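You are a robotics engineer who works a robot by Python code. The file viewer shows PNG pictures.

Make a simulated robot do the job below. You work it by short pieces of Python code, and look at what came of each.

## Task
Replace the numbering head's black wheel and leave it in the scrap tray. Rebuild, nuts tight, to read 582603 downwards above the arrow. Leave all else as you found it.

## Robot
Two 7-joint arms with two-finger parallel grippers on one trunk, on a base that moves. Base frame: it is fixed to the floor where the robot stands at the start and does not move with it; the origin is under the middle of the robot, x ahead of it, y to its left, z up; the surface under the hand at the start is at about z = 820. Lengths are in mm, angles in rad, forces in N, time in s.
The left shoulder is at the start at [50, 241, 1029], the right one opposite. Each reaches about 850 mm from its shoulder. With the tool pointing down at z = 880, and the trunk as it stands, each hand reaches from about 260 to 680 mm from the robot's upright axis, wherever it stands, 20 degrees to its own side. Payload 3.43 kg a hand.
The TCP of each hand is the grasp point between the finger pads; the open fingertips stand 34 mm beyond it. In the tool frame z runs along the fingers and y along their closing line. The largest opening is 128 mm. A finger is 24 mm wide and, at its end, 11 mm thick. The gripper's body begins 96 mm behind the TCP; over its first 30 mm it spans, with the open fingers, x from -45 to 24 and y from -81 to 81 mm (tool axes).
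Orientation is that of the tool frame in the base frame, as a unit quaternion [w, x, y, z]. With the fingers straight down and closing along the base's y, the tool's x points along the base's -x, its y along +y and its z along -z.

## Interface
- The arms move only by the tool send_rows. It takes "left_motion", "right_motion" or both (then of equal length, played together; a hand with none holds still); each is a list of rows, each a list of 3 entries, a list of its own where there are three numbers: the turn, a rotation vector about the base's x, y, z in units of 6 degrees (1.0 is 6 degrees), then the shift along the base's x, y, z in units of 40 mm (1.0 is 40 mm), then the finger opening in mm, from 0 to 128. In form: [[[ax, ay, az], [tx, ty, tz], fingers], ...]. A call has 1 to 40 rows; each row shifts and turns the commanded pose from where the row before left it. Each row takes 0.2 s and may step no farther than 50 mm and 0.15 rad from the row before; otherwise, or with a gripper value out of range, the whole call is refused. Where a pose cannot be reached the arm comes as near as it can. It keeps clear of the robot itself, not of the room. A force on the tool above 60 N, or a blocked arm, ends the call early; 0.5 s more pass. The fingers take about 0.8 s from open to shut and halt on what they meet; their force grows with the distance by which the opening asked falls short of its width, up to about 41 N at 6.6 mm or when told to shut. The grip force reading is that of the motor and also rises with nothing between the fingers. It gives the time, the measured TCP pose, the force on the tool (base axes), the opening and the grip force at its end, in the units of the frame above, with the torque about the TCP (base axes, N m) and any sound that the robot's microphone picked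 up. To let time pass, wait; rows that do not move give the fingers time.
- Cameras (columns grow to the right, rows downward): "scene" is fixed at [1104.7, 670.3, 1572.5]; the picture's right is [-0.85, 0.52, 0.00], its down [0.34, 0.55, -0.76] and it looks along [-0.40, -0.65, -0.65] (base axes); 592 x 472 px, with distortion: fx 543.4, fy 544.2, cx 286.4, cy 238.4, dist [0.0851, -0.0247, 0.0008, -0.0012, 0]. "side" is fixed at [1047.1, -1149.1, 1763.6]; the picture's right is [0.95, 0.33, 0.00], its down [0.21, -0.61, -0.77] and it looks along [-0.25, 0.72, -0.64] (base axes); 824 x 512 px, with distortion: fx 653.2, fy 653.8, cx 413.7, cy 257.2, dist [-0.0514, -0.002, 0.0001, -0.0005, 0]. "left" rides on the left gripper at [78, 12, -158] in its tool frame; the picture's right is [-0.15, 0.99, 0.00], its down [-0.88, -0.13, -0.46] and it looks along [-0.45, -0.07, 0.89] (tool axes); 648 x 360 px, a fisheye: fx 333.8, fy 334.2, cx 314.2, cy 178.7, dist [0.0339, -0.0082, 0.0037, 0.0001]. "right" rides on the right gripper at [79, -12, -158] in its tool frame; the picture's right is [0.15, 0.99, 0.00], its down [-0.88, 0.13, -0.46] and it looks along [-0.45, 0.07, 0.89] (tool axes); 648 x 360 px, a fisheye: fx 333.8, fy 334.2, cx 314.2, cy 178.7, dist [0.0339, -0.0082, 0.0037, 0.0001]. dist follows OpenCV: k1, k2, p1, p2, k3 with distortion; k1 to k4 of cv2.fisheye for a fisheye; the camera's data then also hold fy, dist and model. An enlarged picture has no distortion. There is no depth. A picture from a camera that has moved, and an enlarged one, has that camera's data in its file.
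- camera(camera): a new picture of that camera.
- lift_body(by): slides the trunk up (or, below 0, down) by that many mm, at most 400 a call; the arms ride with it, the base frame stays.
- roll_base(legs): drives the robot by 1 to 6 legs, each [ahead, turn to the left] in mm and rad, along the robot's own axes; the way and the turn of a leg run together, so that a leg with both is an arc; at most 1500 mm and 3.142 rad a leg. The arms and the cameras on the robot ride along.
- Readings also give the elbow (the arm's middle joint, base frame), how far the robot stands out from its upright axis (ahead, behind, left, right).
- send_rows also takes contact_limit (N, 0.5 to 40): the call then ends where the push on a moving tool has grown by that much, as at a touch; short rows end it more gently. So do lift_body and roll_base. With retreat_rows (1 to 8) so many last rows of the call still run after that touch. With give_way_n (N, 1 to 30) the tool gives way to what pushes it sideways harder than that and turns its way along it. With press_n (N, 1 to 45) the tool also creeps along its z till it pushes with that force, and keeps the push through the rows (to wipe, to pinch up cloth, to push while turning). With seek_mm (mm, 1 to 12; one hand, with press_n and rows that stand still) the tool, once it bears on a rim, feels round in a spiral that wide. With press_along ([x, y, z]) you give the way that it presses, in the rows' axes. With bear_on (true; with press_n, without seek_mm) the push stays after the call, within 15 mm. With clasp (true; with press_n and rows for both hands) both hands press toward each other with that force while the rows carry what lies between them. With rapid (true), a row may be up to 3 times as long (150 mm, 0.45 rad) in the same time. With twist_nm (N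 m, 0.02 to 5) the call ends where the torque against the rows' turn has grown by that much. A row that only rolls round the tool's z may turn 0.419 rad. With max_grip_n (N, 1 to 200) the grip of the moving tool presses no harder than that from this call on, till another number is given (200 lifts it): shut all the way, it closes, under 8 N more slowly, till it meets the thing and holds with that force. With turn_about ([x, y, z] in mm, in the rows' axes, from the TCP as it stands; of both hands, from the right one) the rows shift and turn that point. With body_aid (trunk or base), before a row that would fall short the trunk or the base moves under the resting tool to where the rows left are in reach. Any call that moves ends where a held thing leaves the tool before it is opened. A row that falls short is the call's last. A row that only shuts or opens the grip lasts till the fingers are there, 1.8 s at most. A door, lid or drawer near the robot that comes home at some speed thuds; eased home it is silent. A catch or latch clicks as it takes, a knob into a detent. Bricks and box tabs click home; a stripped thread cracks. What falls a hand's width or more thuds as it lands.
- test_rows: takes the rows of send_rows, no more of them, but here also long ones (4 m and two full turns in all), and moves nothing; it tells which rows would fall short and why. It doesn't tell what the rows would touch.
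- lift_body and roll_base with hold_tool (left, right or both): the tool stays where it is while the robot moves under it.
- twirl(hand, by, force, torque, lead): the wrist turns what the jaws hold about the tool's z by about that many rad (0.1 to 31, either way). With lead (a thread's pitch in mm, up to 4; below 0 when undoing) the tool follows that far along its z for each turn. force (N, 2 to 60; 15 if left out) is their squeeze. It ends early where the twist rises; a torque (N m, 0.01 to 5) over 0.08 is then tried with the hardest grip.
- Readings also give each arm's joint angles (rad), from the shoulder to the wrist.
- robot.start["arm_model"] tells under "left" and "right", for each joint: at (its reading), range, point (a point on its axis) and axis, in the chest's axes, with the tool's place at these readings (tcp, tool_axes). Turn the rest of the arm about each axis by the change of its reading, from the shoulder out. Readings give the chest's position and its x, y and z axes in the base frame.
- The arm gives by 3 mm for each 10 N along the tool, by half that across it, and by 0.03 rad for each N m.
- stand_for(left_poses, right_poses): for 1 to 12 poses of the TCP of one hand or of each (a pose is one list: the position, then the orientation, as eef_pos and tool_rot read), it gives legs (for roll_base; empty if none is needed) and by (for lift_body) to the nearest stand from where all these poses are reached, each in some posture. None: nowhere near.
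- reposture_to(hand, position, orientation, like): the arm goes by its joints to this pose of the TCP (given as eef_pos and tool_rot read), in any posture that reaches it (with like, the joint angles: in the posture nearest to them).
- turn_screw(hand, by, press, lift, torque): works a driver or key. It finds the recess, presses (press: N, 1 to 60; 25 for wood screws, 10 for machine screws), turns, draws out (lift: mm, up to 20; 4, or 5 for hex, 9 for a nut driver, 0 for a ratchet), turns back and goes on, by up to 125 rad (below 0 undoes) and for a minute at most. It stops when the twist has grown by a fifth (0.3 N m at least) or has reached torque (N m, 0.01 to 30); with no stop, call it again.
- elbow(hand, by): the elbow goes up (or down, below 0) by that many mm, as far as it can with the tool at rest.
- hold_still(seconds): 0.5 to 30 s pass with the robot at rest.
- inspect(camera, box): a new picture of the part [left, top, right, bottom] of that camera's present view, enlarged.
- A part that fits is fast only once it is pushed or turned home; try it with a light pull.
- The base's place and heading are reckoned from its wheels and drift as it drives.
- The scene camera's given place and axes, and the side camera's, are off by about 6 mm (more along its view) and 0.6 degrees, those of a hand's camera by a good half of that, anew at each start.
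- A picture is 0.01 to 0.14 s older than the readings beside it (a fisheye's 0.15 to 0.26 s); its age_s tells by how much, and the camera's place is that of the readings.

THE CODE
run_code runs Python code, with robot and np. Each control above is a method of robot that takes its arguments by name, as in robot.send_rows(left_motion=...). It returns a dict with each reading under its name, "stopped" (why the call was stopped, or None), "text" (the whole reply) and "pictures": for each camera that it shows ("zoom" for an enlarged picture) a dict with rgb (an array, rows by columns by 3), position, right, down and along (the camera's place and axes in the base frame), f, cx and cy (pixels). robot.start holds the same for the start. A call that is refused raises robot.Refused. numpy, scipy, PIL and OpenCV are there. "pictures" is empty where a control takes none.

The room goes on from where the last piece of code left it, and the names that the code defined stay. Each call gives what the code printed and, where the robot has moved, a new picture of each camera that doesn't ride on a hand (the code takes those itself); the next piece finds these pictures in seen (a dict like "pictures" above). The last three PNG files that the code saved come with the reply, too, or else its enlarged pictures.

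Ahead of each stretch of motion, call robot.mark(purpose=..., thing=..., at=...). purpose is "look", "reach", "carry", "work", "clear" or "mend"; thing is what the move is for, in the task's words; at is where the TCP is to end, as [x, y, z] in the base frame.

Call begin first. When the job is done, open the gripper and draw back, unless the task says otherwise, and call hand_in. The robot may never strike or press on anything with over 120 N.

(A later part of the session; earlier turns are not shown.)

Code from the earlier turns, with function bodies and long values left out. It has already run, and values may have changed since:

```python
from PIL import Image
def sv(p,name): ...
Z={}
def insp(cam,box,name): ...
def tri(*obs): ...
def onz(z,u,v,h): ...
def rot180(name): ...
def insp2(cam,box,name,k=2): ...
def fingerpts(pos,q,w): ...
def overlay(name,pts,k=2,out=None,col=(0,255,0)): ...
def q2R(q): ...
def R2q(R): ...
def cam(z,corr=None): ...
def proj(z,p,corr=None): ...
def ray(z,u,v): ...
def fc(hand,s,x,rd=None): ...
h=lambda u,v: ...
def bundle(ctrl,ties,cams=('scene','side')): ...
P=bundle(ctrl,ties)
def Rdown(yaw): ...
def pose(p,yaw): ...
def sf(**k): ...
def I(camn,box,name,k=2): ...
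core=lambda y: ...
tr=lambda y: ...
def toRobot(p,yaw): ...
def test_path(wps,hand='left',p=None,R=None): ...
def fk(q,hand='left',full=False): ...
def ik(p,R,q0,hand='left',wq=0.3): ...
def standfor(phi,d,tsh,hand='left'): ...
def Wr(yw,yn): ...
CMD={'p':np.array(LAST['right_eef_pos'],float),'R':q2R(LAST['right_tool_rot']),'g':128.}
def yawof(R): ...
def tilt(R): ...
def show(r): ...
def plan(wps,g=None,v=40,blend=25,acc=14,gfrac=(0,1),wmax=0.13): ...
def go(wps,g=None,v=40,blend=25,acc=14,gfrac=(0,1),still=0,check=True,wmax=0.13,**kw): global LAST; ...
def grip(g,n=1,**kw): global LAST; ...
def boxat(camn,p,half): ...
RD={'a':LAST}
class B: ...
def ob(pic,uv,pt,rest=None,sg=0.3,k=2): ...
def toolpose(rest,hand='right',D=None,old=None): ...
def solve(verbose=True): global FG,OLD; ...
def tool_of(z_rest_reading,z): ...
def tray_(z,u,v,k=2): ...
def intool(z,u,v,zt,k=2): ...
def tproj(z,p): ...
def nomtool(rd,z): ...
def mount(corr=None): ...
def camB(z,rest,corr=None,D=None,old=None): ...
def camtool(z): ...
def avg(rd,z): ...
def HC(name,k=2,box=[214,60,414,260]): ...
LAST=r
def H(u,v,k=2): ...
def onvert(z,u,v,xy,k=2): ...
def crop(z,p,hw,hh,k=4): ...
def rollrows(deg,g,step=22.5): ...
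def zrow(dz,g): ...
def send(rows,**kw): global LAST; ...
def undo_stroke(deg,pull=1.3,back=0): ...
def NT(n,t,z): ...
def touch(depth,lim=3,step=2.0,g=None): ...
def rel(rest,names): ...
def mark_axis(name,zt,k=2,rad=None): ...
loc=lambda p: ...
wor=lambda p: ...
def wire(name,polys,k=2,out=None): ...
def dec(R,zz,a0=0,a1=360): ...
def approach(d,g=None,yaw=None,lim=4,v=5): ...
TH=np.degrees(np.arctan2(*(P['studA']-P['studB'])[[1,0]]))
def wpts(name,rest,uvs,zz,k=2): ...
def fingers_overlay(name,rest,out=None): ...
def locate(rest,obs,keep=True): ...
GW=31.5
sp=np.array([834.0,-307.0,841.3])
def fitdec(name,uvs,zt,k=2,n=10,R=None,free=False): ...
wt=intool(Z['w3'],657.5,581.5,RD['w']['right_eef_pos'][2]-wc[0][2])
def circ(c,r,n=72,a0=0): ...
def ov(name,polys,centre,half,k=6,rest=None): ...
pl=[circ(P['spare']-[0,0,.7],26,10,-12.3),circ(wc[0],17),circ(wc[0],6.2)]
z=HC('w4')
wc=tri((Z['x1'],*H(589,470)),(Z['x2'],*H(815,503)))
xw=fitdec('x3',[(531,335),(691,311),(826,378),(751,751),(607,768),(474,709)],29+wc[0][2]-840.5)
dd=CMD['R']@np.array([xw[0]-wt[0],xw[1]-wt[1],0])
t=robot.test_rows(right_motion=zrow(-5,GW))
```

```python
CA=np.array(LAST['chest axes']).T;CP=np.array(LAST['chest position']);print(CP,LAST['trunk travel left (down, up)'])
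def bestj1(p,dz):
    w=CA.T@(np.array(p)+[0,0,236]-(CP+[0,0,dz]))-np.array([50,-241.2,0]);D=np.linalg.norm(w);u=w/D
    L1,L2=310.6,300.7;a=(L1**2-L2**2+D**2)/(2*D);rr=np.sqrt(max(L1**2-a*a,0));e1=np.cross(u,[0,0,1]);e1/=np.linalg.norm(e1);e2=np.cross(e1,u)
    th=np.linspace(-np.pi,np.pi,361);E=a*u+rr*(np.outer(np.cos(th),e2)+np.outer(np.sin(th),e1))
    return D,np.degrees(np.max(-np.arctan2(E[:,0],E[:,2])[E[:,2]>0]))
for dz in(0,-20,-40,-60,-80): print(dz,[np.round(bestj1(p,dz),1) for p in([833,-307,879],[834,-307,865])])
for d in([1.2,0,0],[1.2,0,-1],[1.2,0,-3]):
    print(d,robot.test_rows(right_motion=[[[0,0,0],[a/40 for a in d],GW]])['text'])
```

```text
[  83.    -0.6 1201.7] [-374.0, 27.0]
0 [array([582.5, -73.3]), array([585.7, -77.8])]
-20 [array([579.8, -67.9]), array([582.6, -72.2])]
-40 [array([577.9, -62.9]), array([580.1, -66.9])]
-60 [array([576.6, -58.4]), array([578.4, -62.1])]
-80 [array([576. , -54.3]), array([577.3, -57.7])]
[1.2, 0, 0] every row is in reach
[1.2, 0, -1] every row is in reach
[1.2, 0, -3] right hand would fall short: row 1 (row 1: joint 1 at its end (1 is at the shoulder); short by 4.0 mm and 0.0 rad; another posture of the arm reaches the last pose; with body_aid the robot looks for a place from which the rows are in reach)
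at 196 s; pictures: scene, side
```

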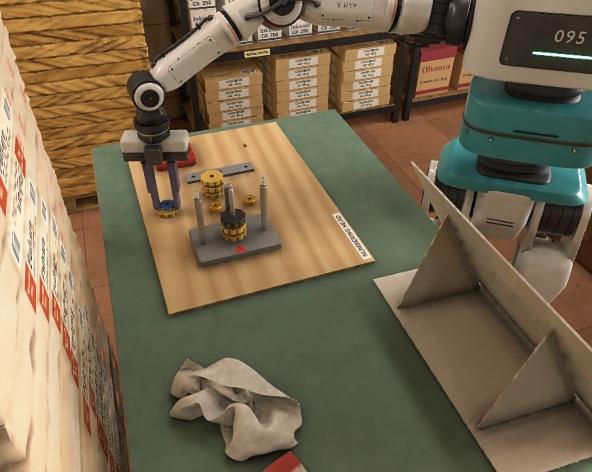

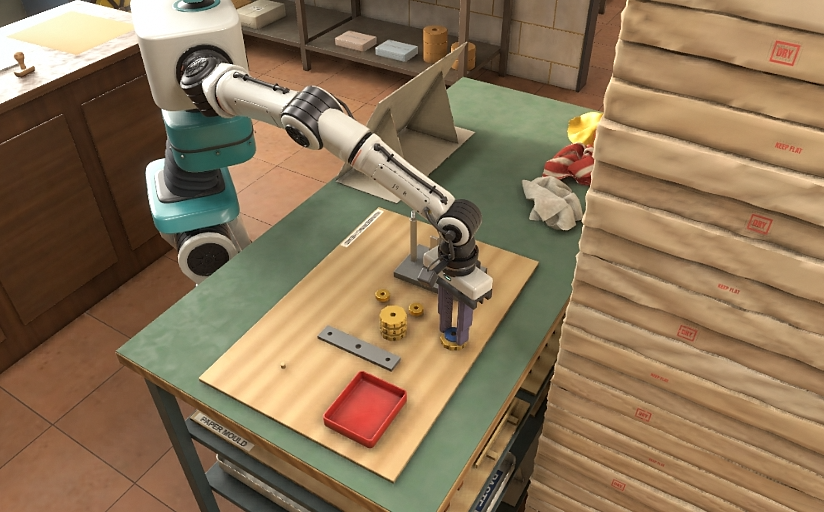

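```python
r=robot.lift_body(by=-45,hold_tool='right',contact_limit=5);LAST=r;show(r);print(r['chest position'])
RD['y']=avg(LAST,HC('y3'))
I('scene',boxat('scene',sp+[0,0,8],39),'y1',2);I('side',boxat('side',sp+[0,0,8],42),'y2',2)
```

```text
t 199.7 stop None pos [ 833.9 -306.7  877.8] d [-3.3 -0.4 -0.2] yaw 60.9 tilt [0.26 0.02] F [0.2, -0.7, 0.0] T [0.01, 0.02, -0.01] w 33.7 gf 11.9 q [-0.96  2.06 -0.1   0.79  2.67 -1.13 -1.16]
[83.9, 0.0, 1158.5]
at 200 s; pictures: scene, side, y3.png, y1.png, y2.png
```

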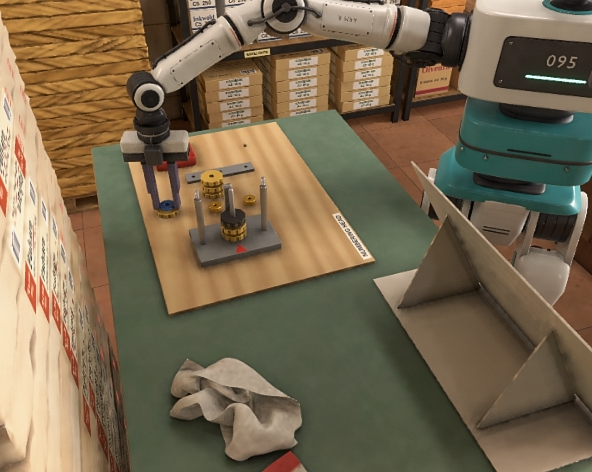

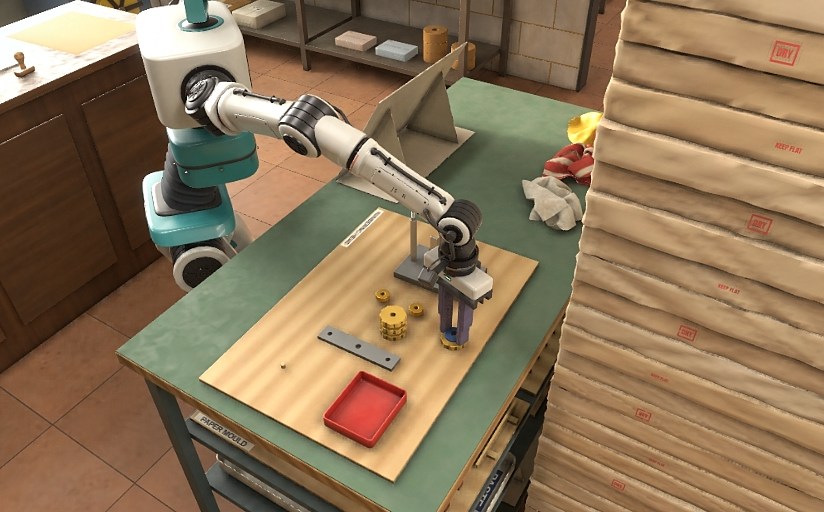

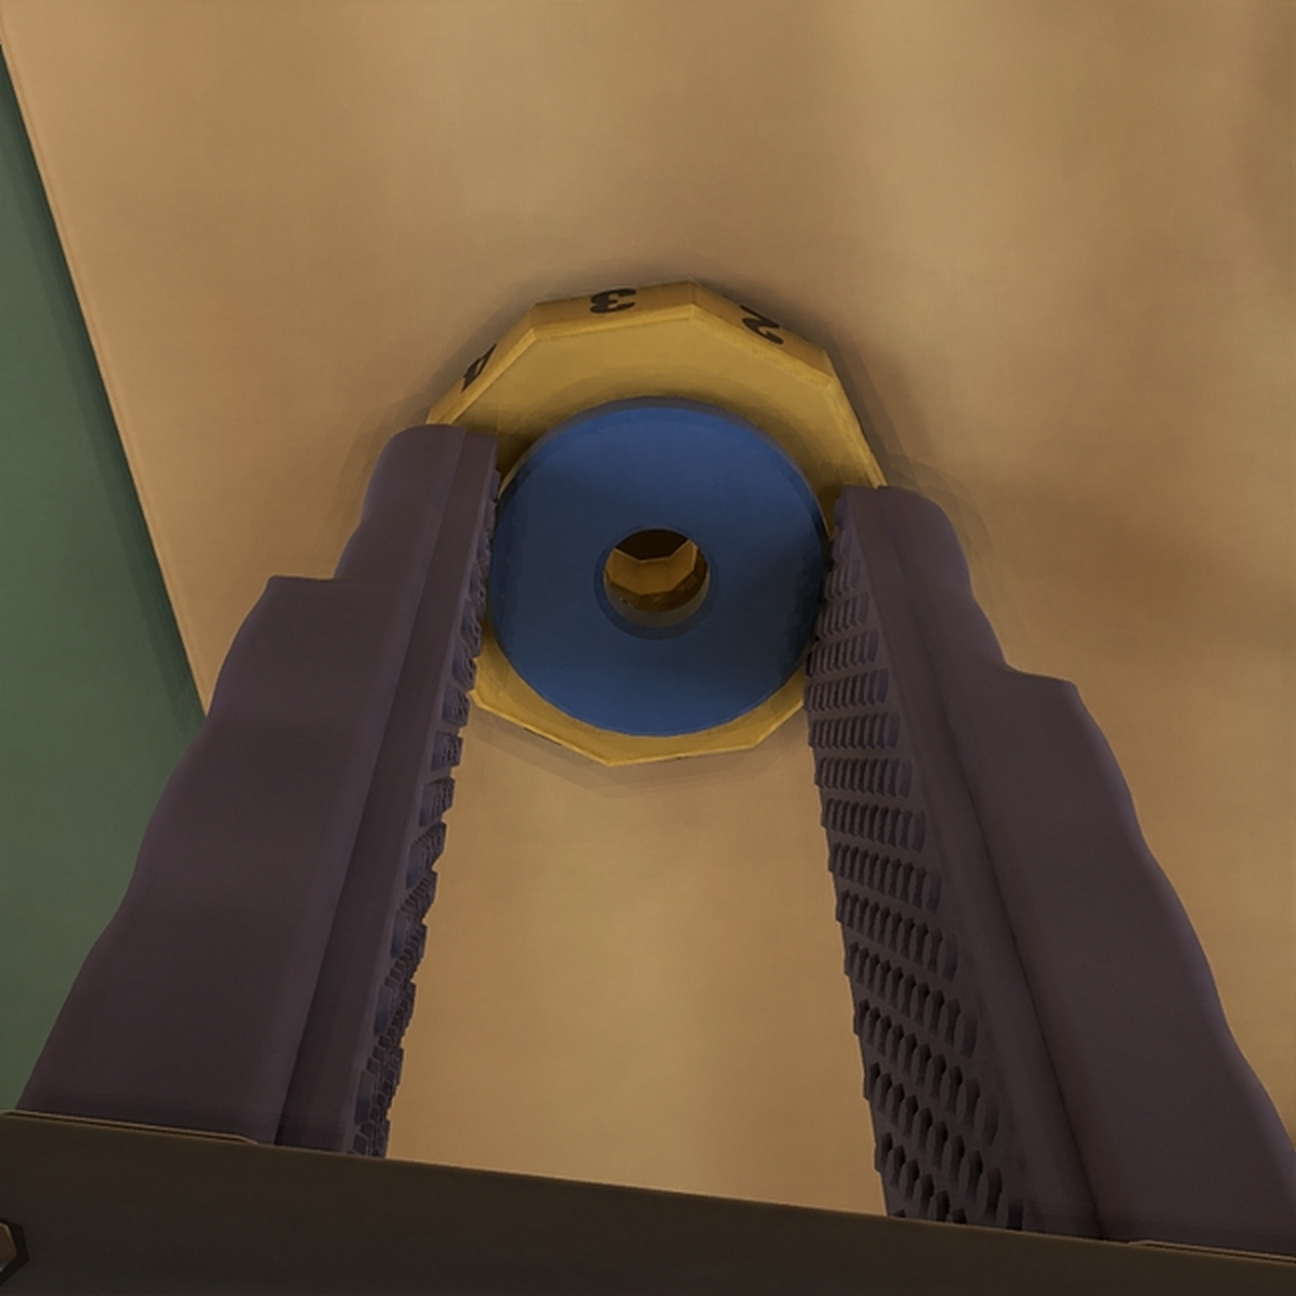

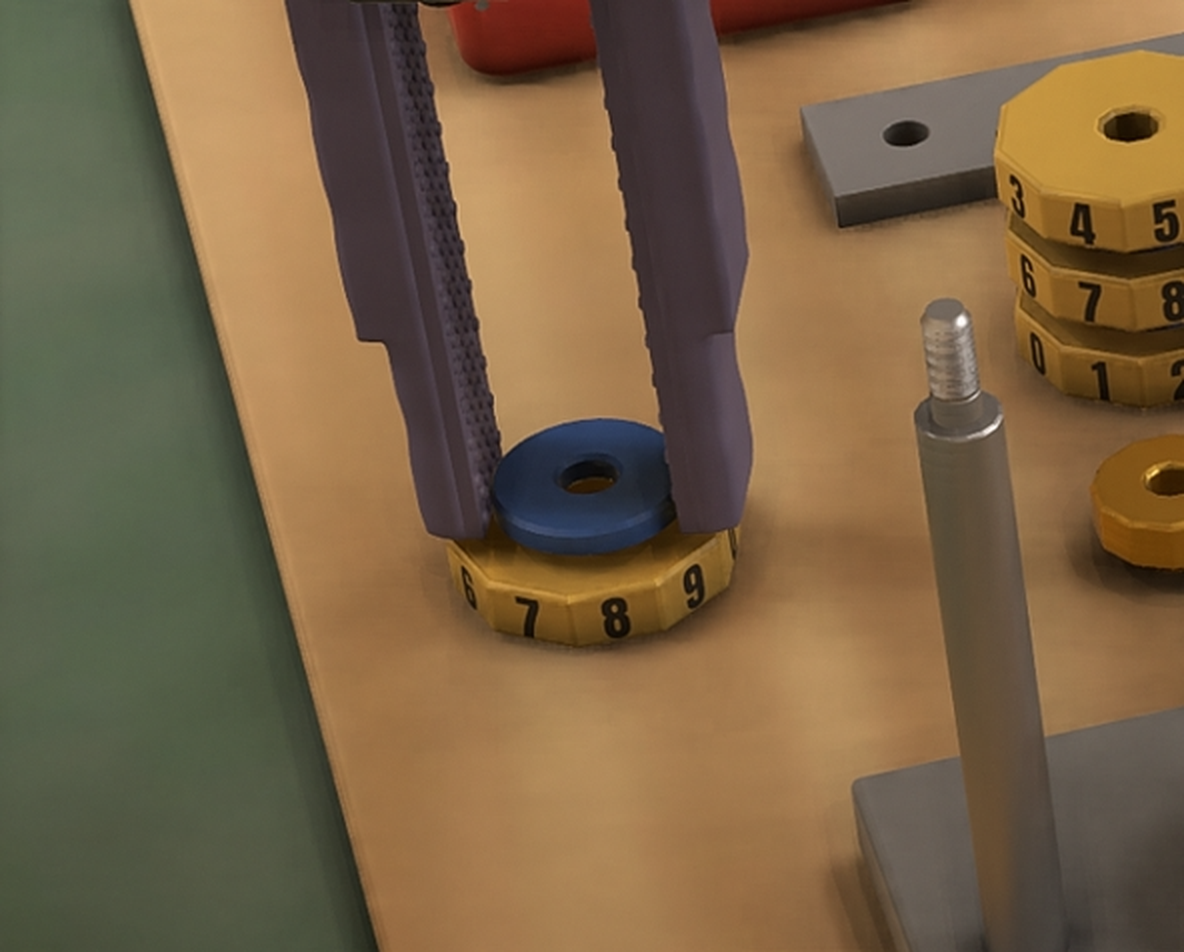

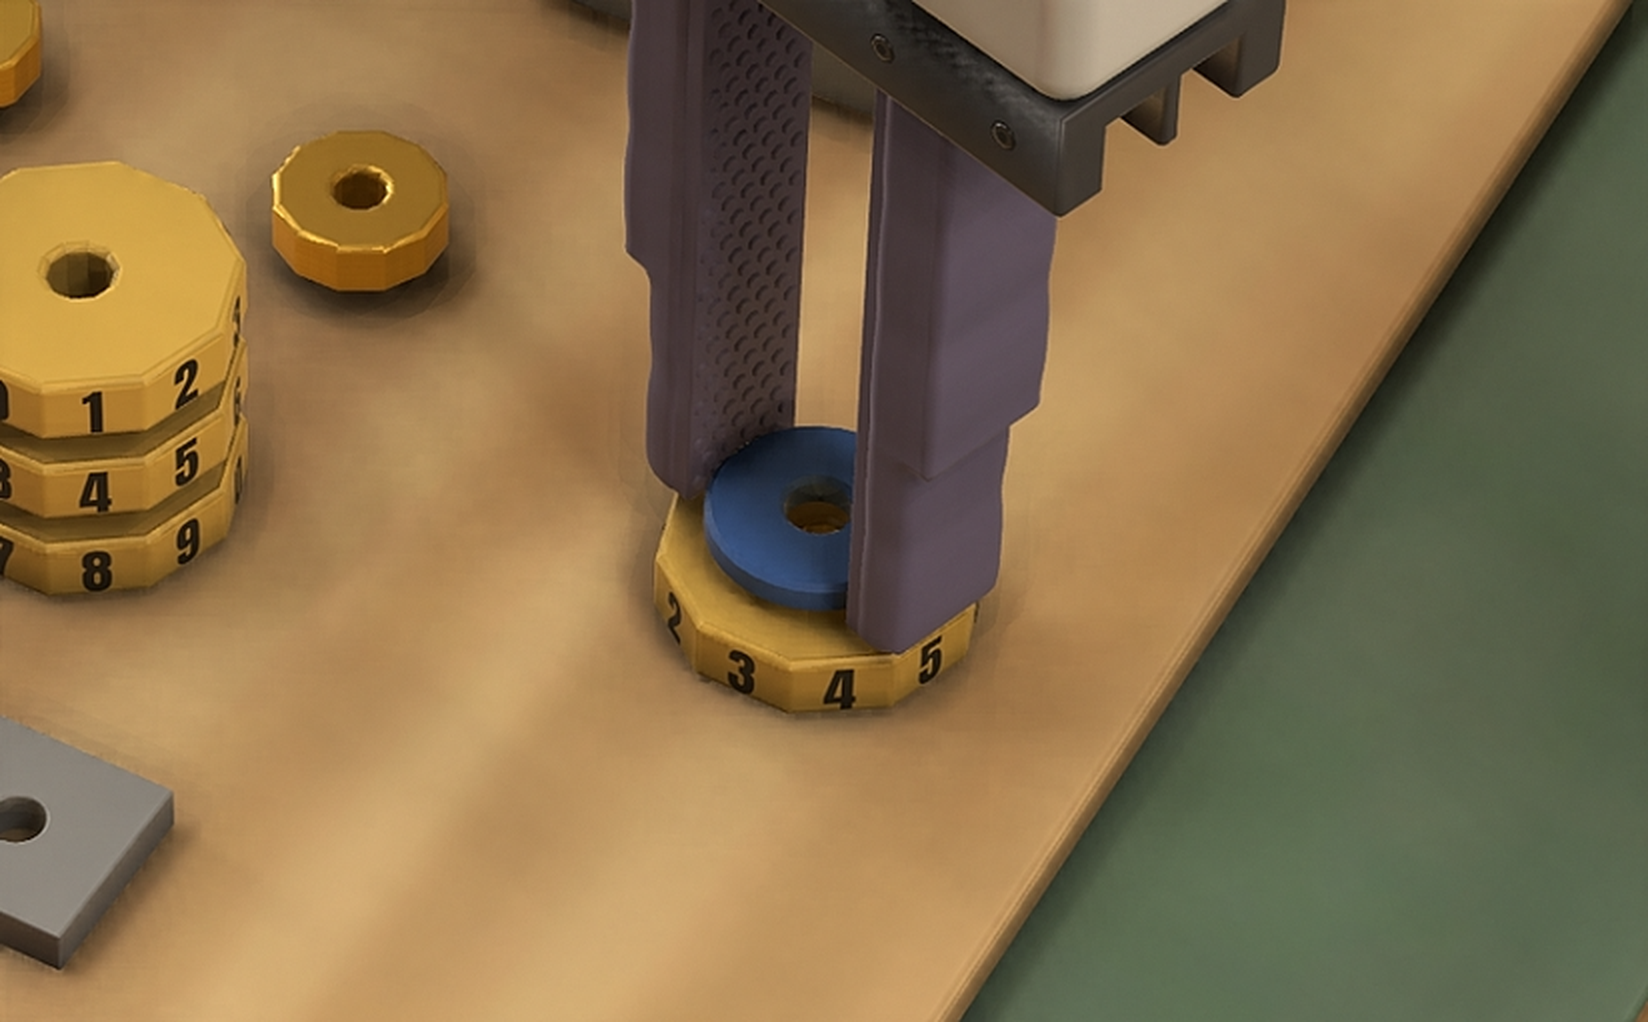

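```python
wc=tri((Z['y1'],*H(589,475)),(Z['y2'],*H(818,504)));print('washer top',wc,'fixed:',P['spare']-wc[0])
xw=fitdec('y3',[(533,330),(694,306),(829,373),(753,748),(609,765),(476,706)],29+wc[0][2]-840.5)
dd=CMD['R']@np.array([xw[0]-wt[0],xw[1]-wt[1],0]);print('hand:',dd)
dd=(dd+(P['spare']-wc[0])*[1,1,0])/2
r=send([[[0,0,0],[dd[0]/40,dd[1]/40,-0.5/40],GW]]+zrow(-0.8,GW)*5,contact_limit=2)
if r['stopped']: CMD['p']=np.array([CMD['p'][0]+dd[0],CMD['p'][1]+dd[1],r['right_eef_pos'][2]])
HC('z3');I('scene',boxat('scene',sp+[0,0,8],39),'z1',2);I('side',boxat('side',sp+[0,0,8],42),'z2',2)
```

```text
washer top (array([ 833.07, -306.13,  849.41]), [0.16, 0.16]) fixed: [ 0.81 -0.51 -8.31]
centre [ 0.27 -0.87] vertex angle 1.253133769895527 R 26.099337297176422 z 37.91024194911313 rms 0.20135619673699906
hand: [ 0.82 -0.61  0.  ]
t 201.6 stop stopped in row 6 (right hand): the force on the tool changed by as much as was asked; the commanded pose now lies on the row's line, as far along as the tool got pos [ 835.1 -307.8  875.7] d [-2.1 -1.5 -2.3] yaw 60.9 tilt [0.3  0.17] F [-0.3, 0.6, 0.5] T [0.02, 0.03, 0.02] w 33.7 gf 11.7 q [-0.97  2.02  0.02  0.78  2.53 -1.17 -1.12]
    right joints allow a turn about the tool's z of: [4.189, -1.92] | stopped in row 6 (right hand): the force on the tool changed by as much as was asked; the commanded pose now lies on the row's line, as far along as the tool got
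at 202 s; pictures: scene, side, z3.png, z1.png, z2.png
```

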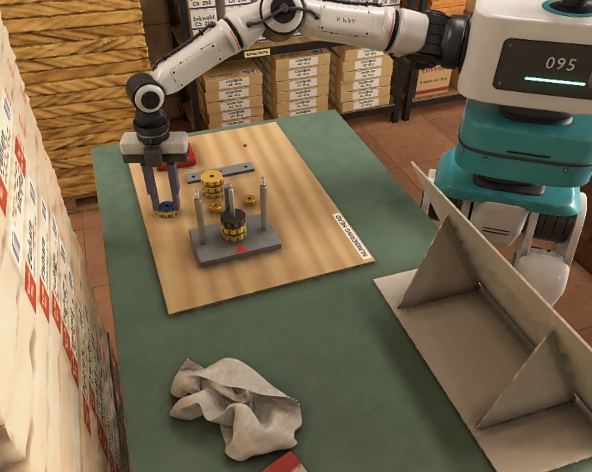

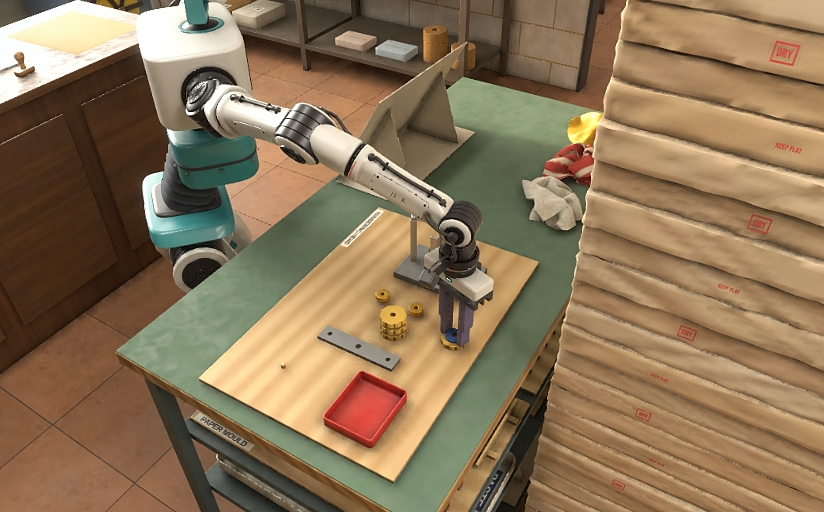

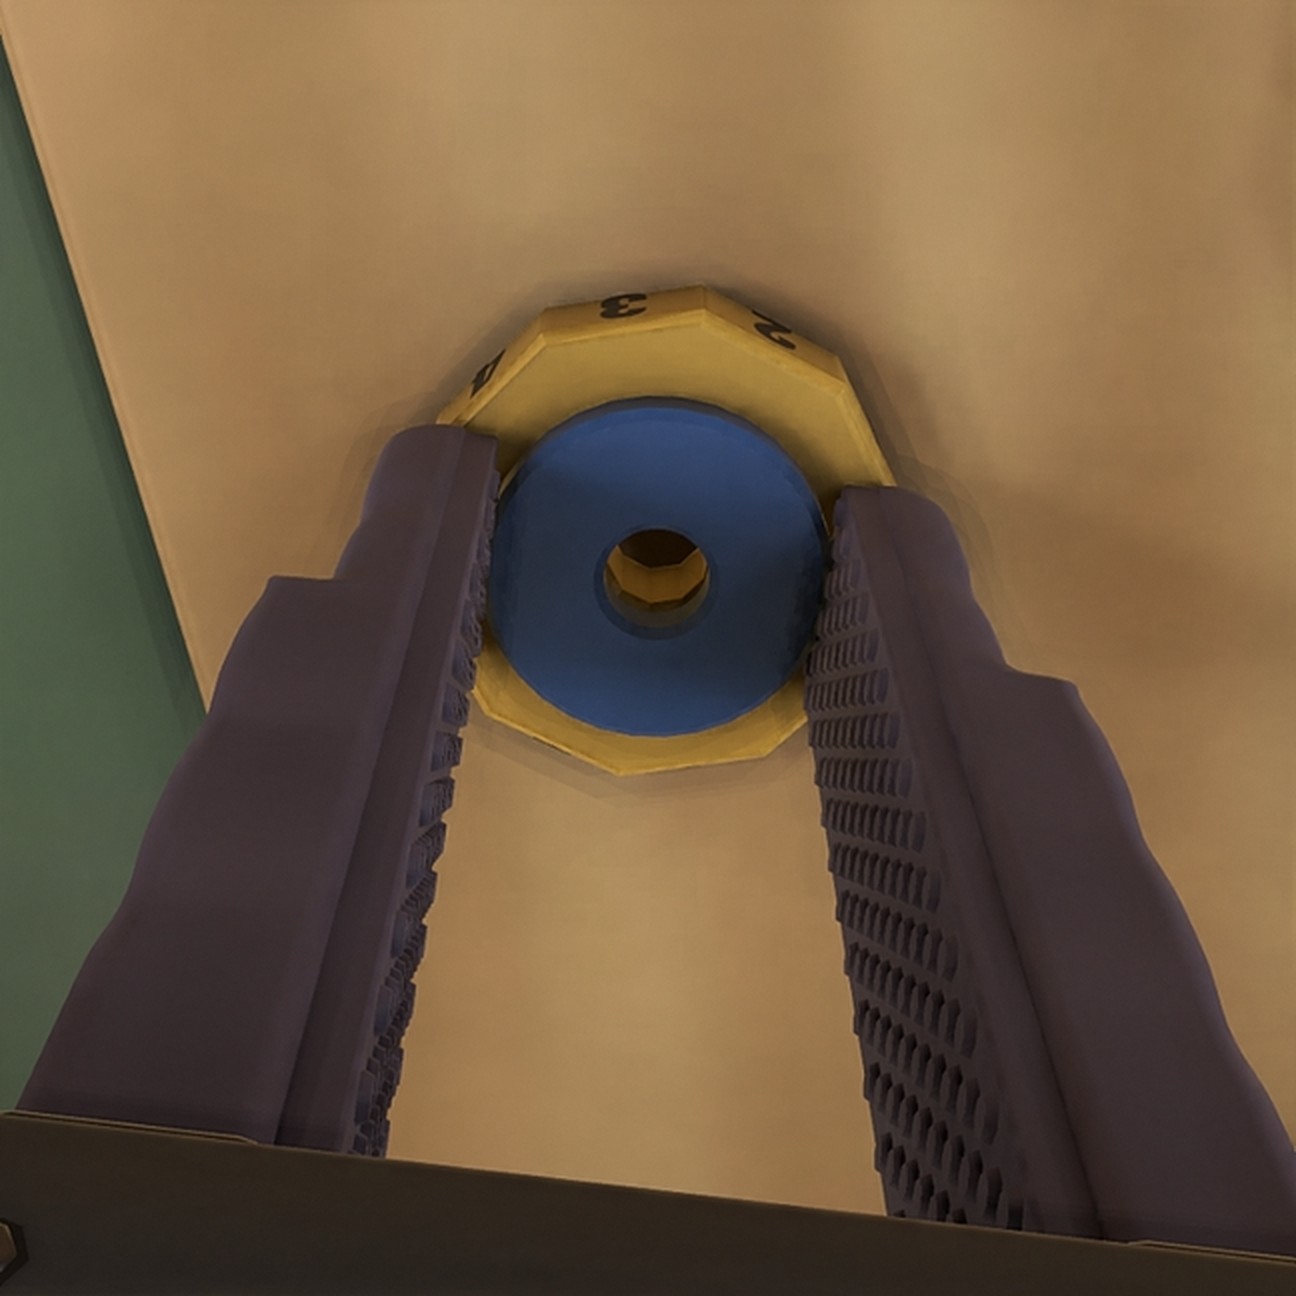

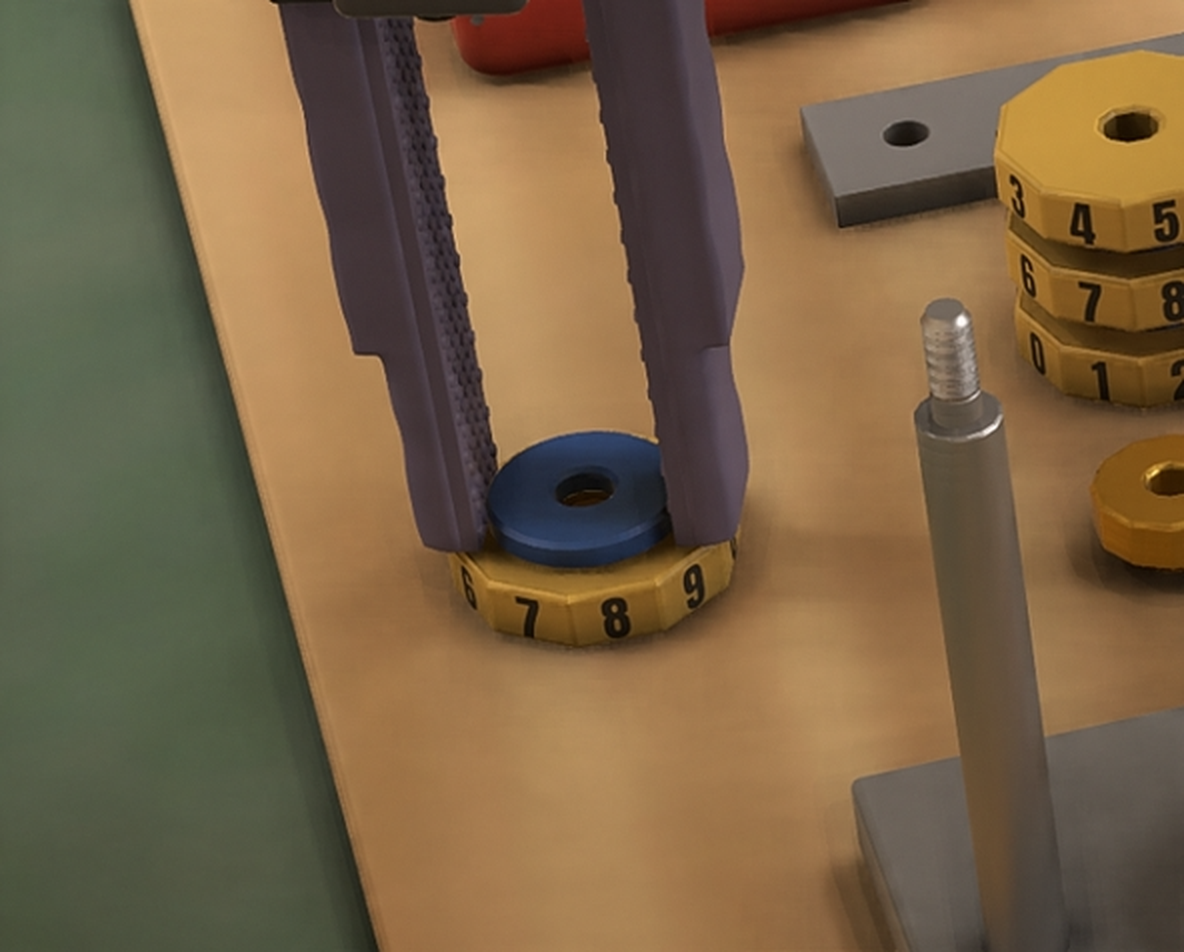

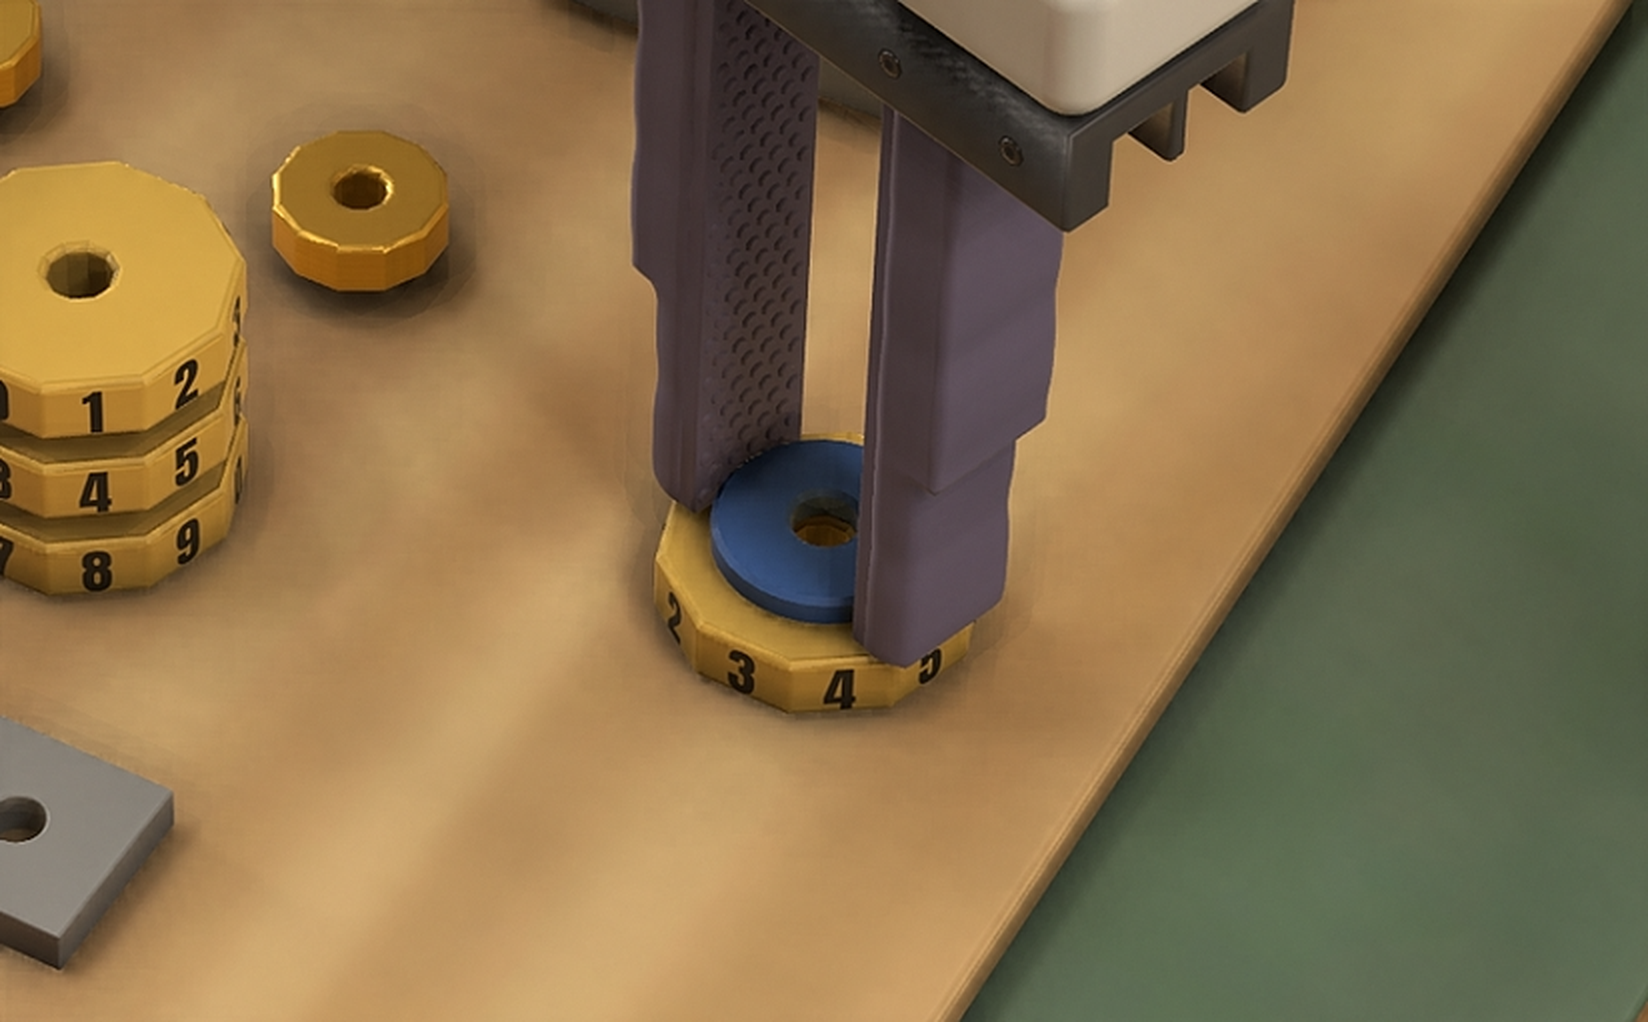

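```python
wc=tri((Z['z1'],*H(585,488)),(Z['z2'],*H(825,517)));print('washer top',wc,'fixed:',P['spare']-wc[0])
xw=fitdec('z3',[(541,334),(705,310),(841,377),(766,756),(620,775),(486,714)],29+wc[0][2]-840.5)
dd=CMD['R']@np.array([xw[0]-wt[0],xw[1]-wt[1],0]);print('hand:',dd)
assert np.linalg.norm(dd)<1.0
pSp_cmd=CMD['p'].copy();print(pSp_cmd)
robot.mark(purpose="clear",thing="blue washer",at=[834,-307,930])
r=send(zrow(0,46))
robot.mark(purpose="reach",thing="black wheel",at=[753,-134,925.5])
r=go([(CMD['p']+[0,0,60],None),(NT(480,-70,1030),None),([756.5,-134.5,1035],None),([756.5,-134.5,927],None)],g=58,blend=[30,45,22],gfrac=(.1,1),still=2)
RD['A']=avg(LAST,HC('A3'))
I('scene',boxat('scene',[753,-134,915],39),'A1',2);I('side',boxat('side',sp+[0,0,8],42),'A2',1.5)
```

```text
washer top (array([ 834.27, -306.13,  846.9 ]), [0.12, 0.12]) fixed: [-0.39 -0.51 -5.8 ]
centre [0.65 0.21] vertex angle 0.939494268162143 R 26.127503127800257 z 35.397998851896546 rms 0.19432404626609898
hand: [-0.31 -0.41  0.  ]
[ 838.01 -306.86  875.7 ]
t 202.1 stop None pos [ 834.7 -306.2  874.6] d [-3.31  0.66 -1.1 ] yaw 60.9 tilt [0.3  0.17] F [-0.2, 0.1, 0.0] T [0.0, -0.03, 0.05] w 45.9 gf 0.0 q [-0.96  2.01  0.02  0.78  2.53 -1.17 -1.12]
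    right_mean force: [0.13, -0.35, 0.0] | right joints allow a turn about the tool's z of: [4.189, -1.92]
t 205.6 stop None pos [ 754.2 -134.3  926.9] d [-2.3  0.2 -0.1] yaw 60.9 tilt [0.3  0.17] F [0.0, -0.3, 0.0] T [0.0, 0.02, 0.02] w 57.4 gf 0.1 q [-0.52  2.22 -0.1   1.49  2.3  -1.03 -0.5 ]
    right_mean force: [0.22, 0.25, -0.19] | right joints allow a turn about the tool's z of: [3.84, -2.618]
at 206 s; pictures: scene, side, A3.png, A1.png, A2.png
```

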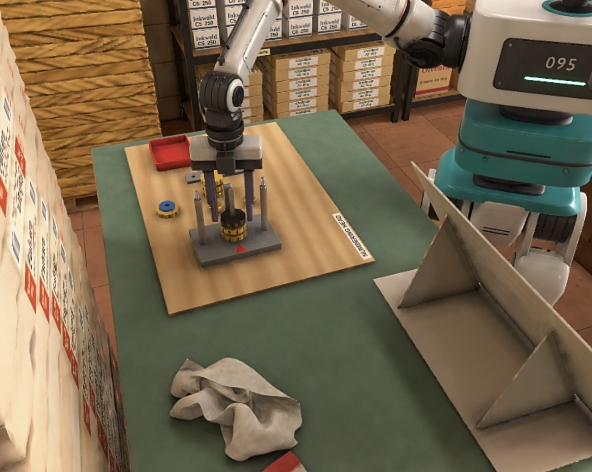

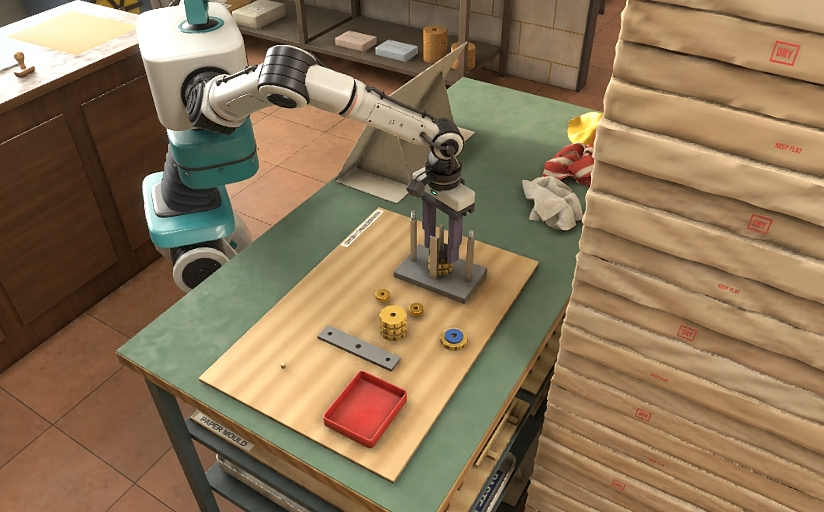

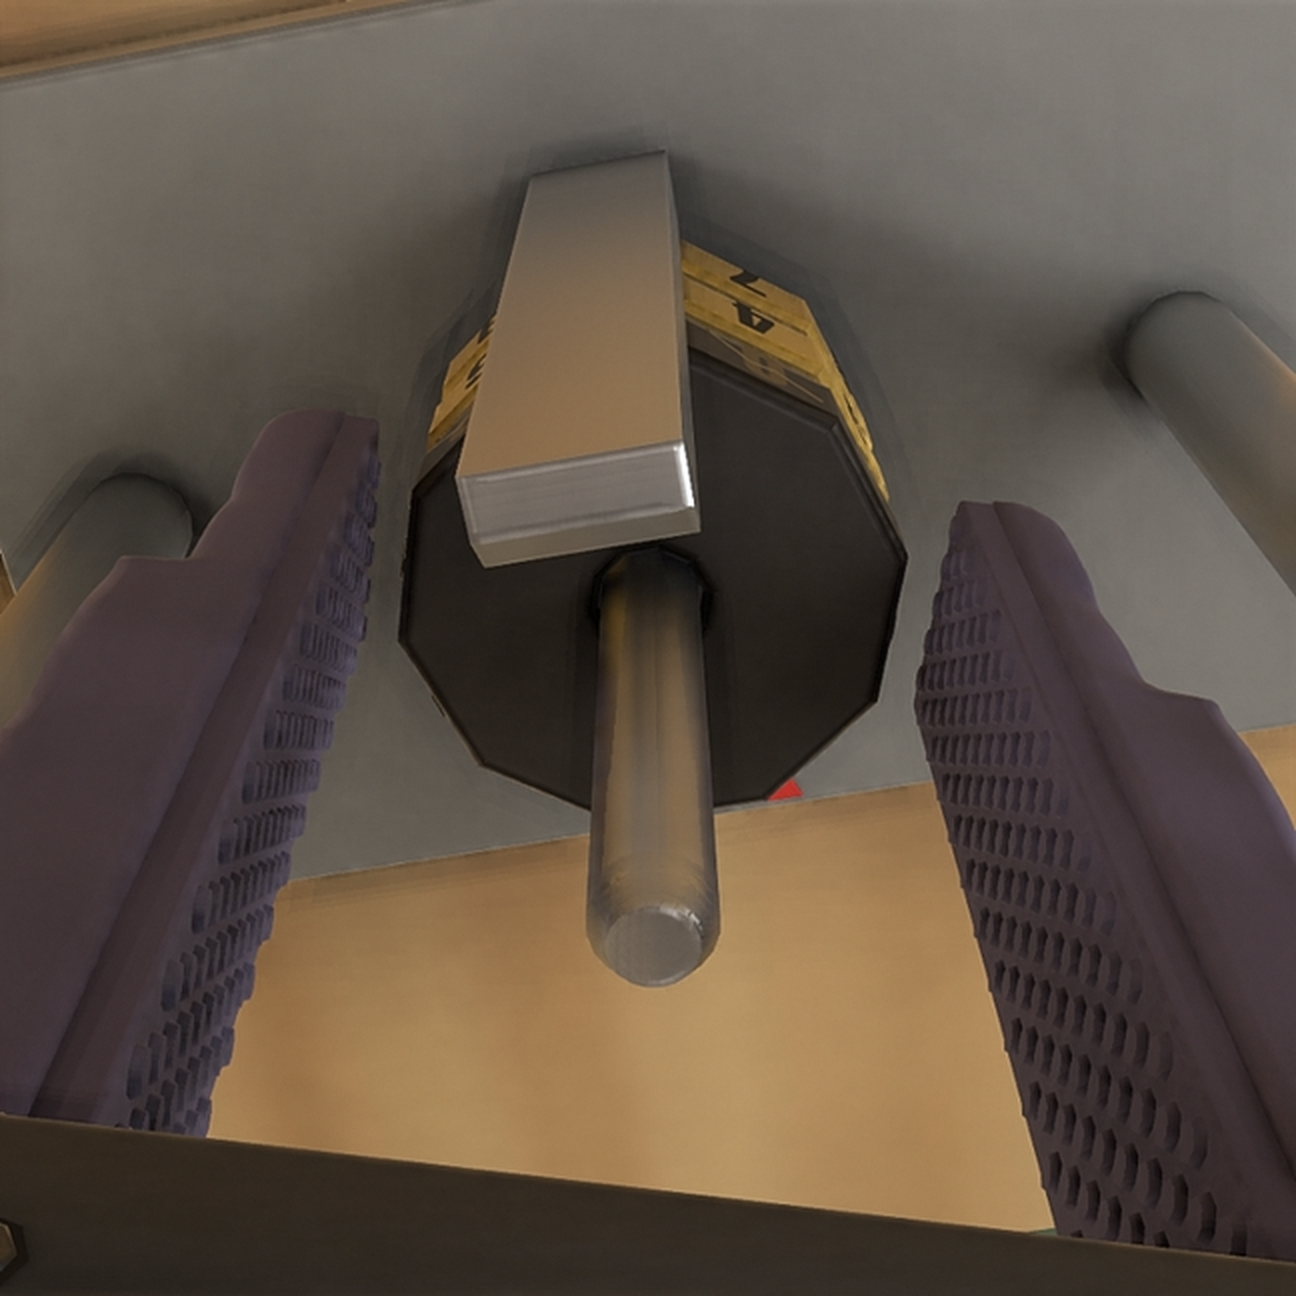

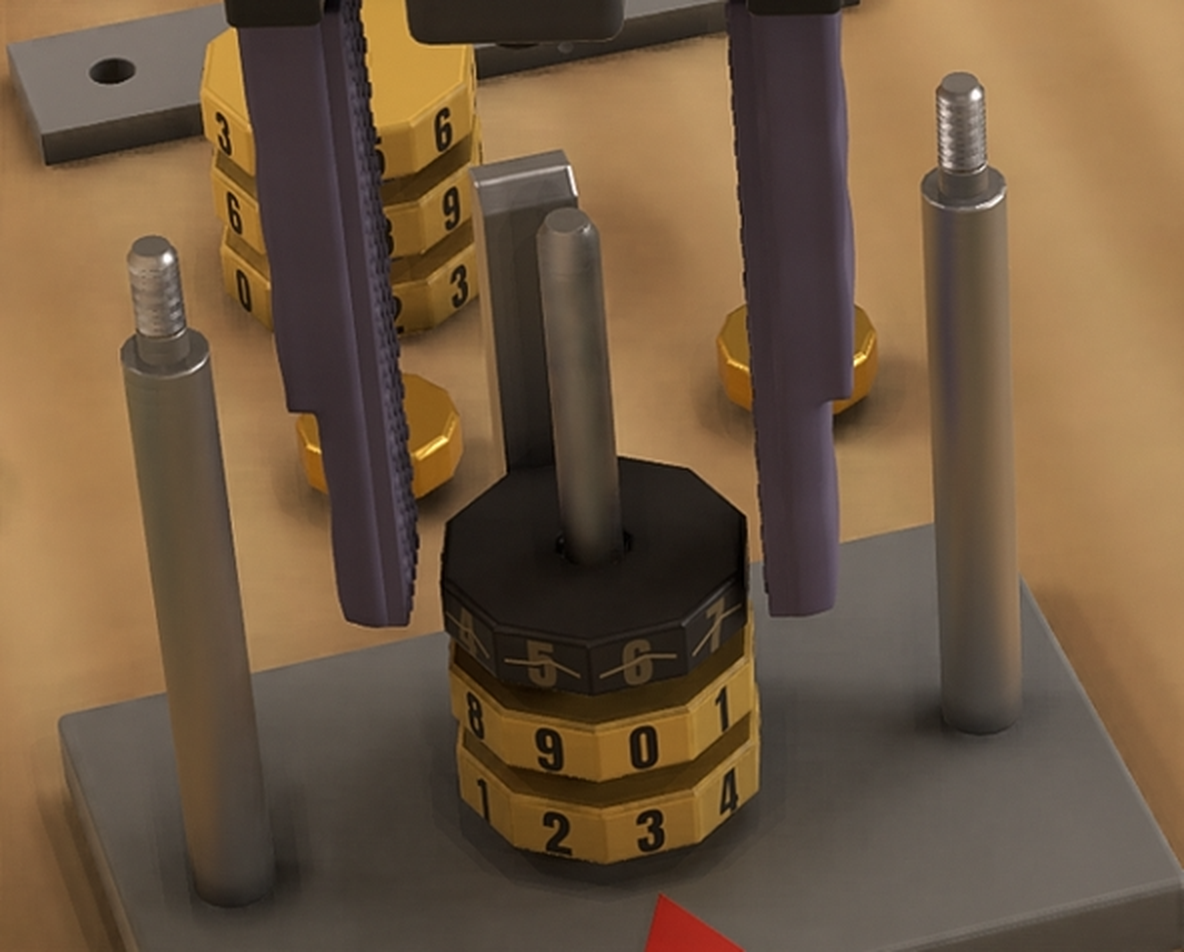

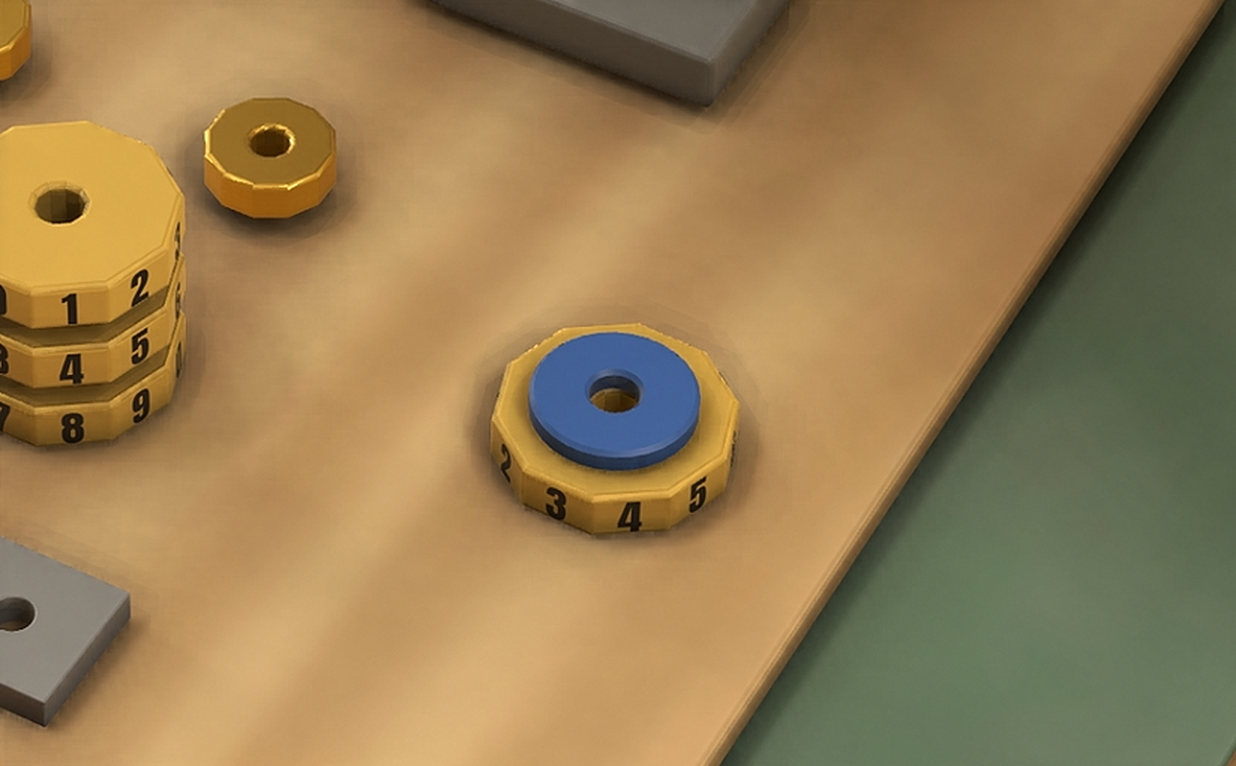

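```python
locate('A',[('A3',(654,945),'pin'),('A3',(457,477),'k+'),('A3',(684,438),'k-'),('A3',(531,177),'kb+'),('A3',(666,150),'kb-'),('A1',(407,627),(-1,-1)),('A1',(770,616),(1,-1))])
p2,R2=rel('A',['pin']);d=P['pin']-p2
assert np.linalg.norm(d[:2])<2 and 890<p2[2]-34<895
r=send([[[0,0,0],[d[0]*.8/40,d[1]*.8/40,-0.7/40],55.]]+zrow(0,0)*3)
pK_cmd=CMD['p'].copy()
PT=NT(501,-350,869)+[3,0,0]
robot.mark(purpose="carry",thing="black wheel",at=[float(a) for a in PT])
r=send(zrow(3,0)+zrow(5,0)*17,contact_limit=12)
ref_black={'cmd':CMD['p'].copy()}
RD['B']=avg(LAST,HC('B3',1.5));I('scene',boxat('scene',[753,-134,945],45),'B1',1.5)
rows,*_=plan([(CMD['p']+[0,0,12],None),(NT(470,-120,1020),40),(PT+[0,0,90],TH),(PT+[0,0,8],TH),(PT+[0,0,-4],TH)],blend=[10,70,40,1],wmax=.145)
print(len(rows),robot.test_rows(right_motion=rows)['text'])
```

```text
res mm [ 0.46  0.    0.34 -0.09  0.51  0.08  0.63 -0.24  0.46  0.26  1.36 -0.33
  0.88  0.18]
true tool [ 752.7  -134.98  926.87] yaw 60.6 [0.24 0.01] cmd [ 756.5 -134.5  927. ]
pin [ 753.12 -134.15  965.65] in tool [ -1.08   0.13 -38.78] minus tool [ 0.42  0.84 38.78]
t 206.7 stop None pos [ 755.  -133.7  927.8] d [-1.84  0.13  1.5 ] yaw 60.8 tilt [0.49 0.29] F [-0.8, 0.6, -0.4] T [0.05, 0.01, 0.0] w 49.6 gf 40.8 q [-0.52  2.22 -0.09  1.48  2.31 -1.03 -0.5 ]
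    right_mean force: [-0.63, 0.47, -0.13] | right joints allow a turn about the tool's z of: [3.84, -2.618]
t 210.7 stop None pos [ 754.3 -132.6 1012.4] d [-2.54  1.23 -1.9 ] yaw 60.8 tilt [0.34 0.33] F [0.4, 0.4, -1.7] T [-0.04, -0.04, 0.03] w 49.6 gf 41.1 q [-0.35  2.27 -0.09  1.44  2.35 -1.23 -0.52]
    right joints allow a turn about the tool's z of: [3.665, -2.618]
15 every row is in reach
at 211 s; pictures: scene, side, B3.png, B1.png
```

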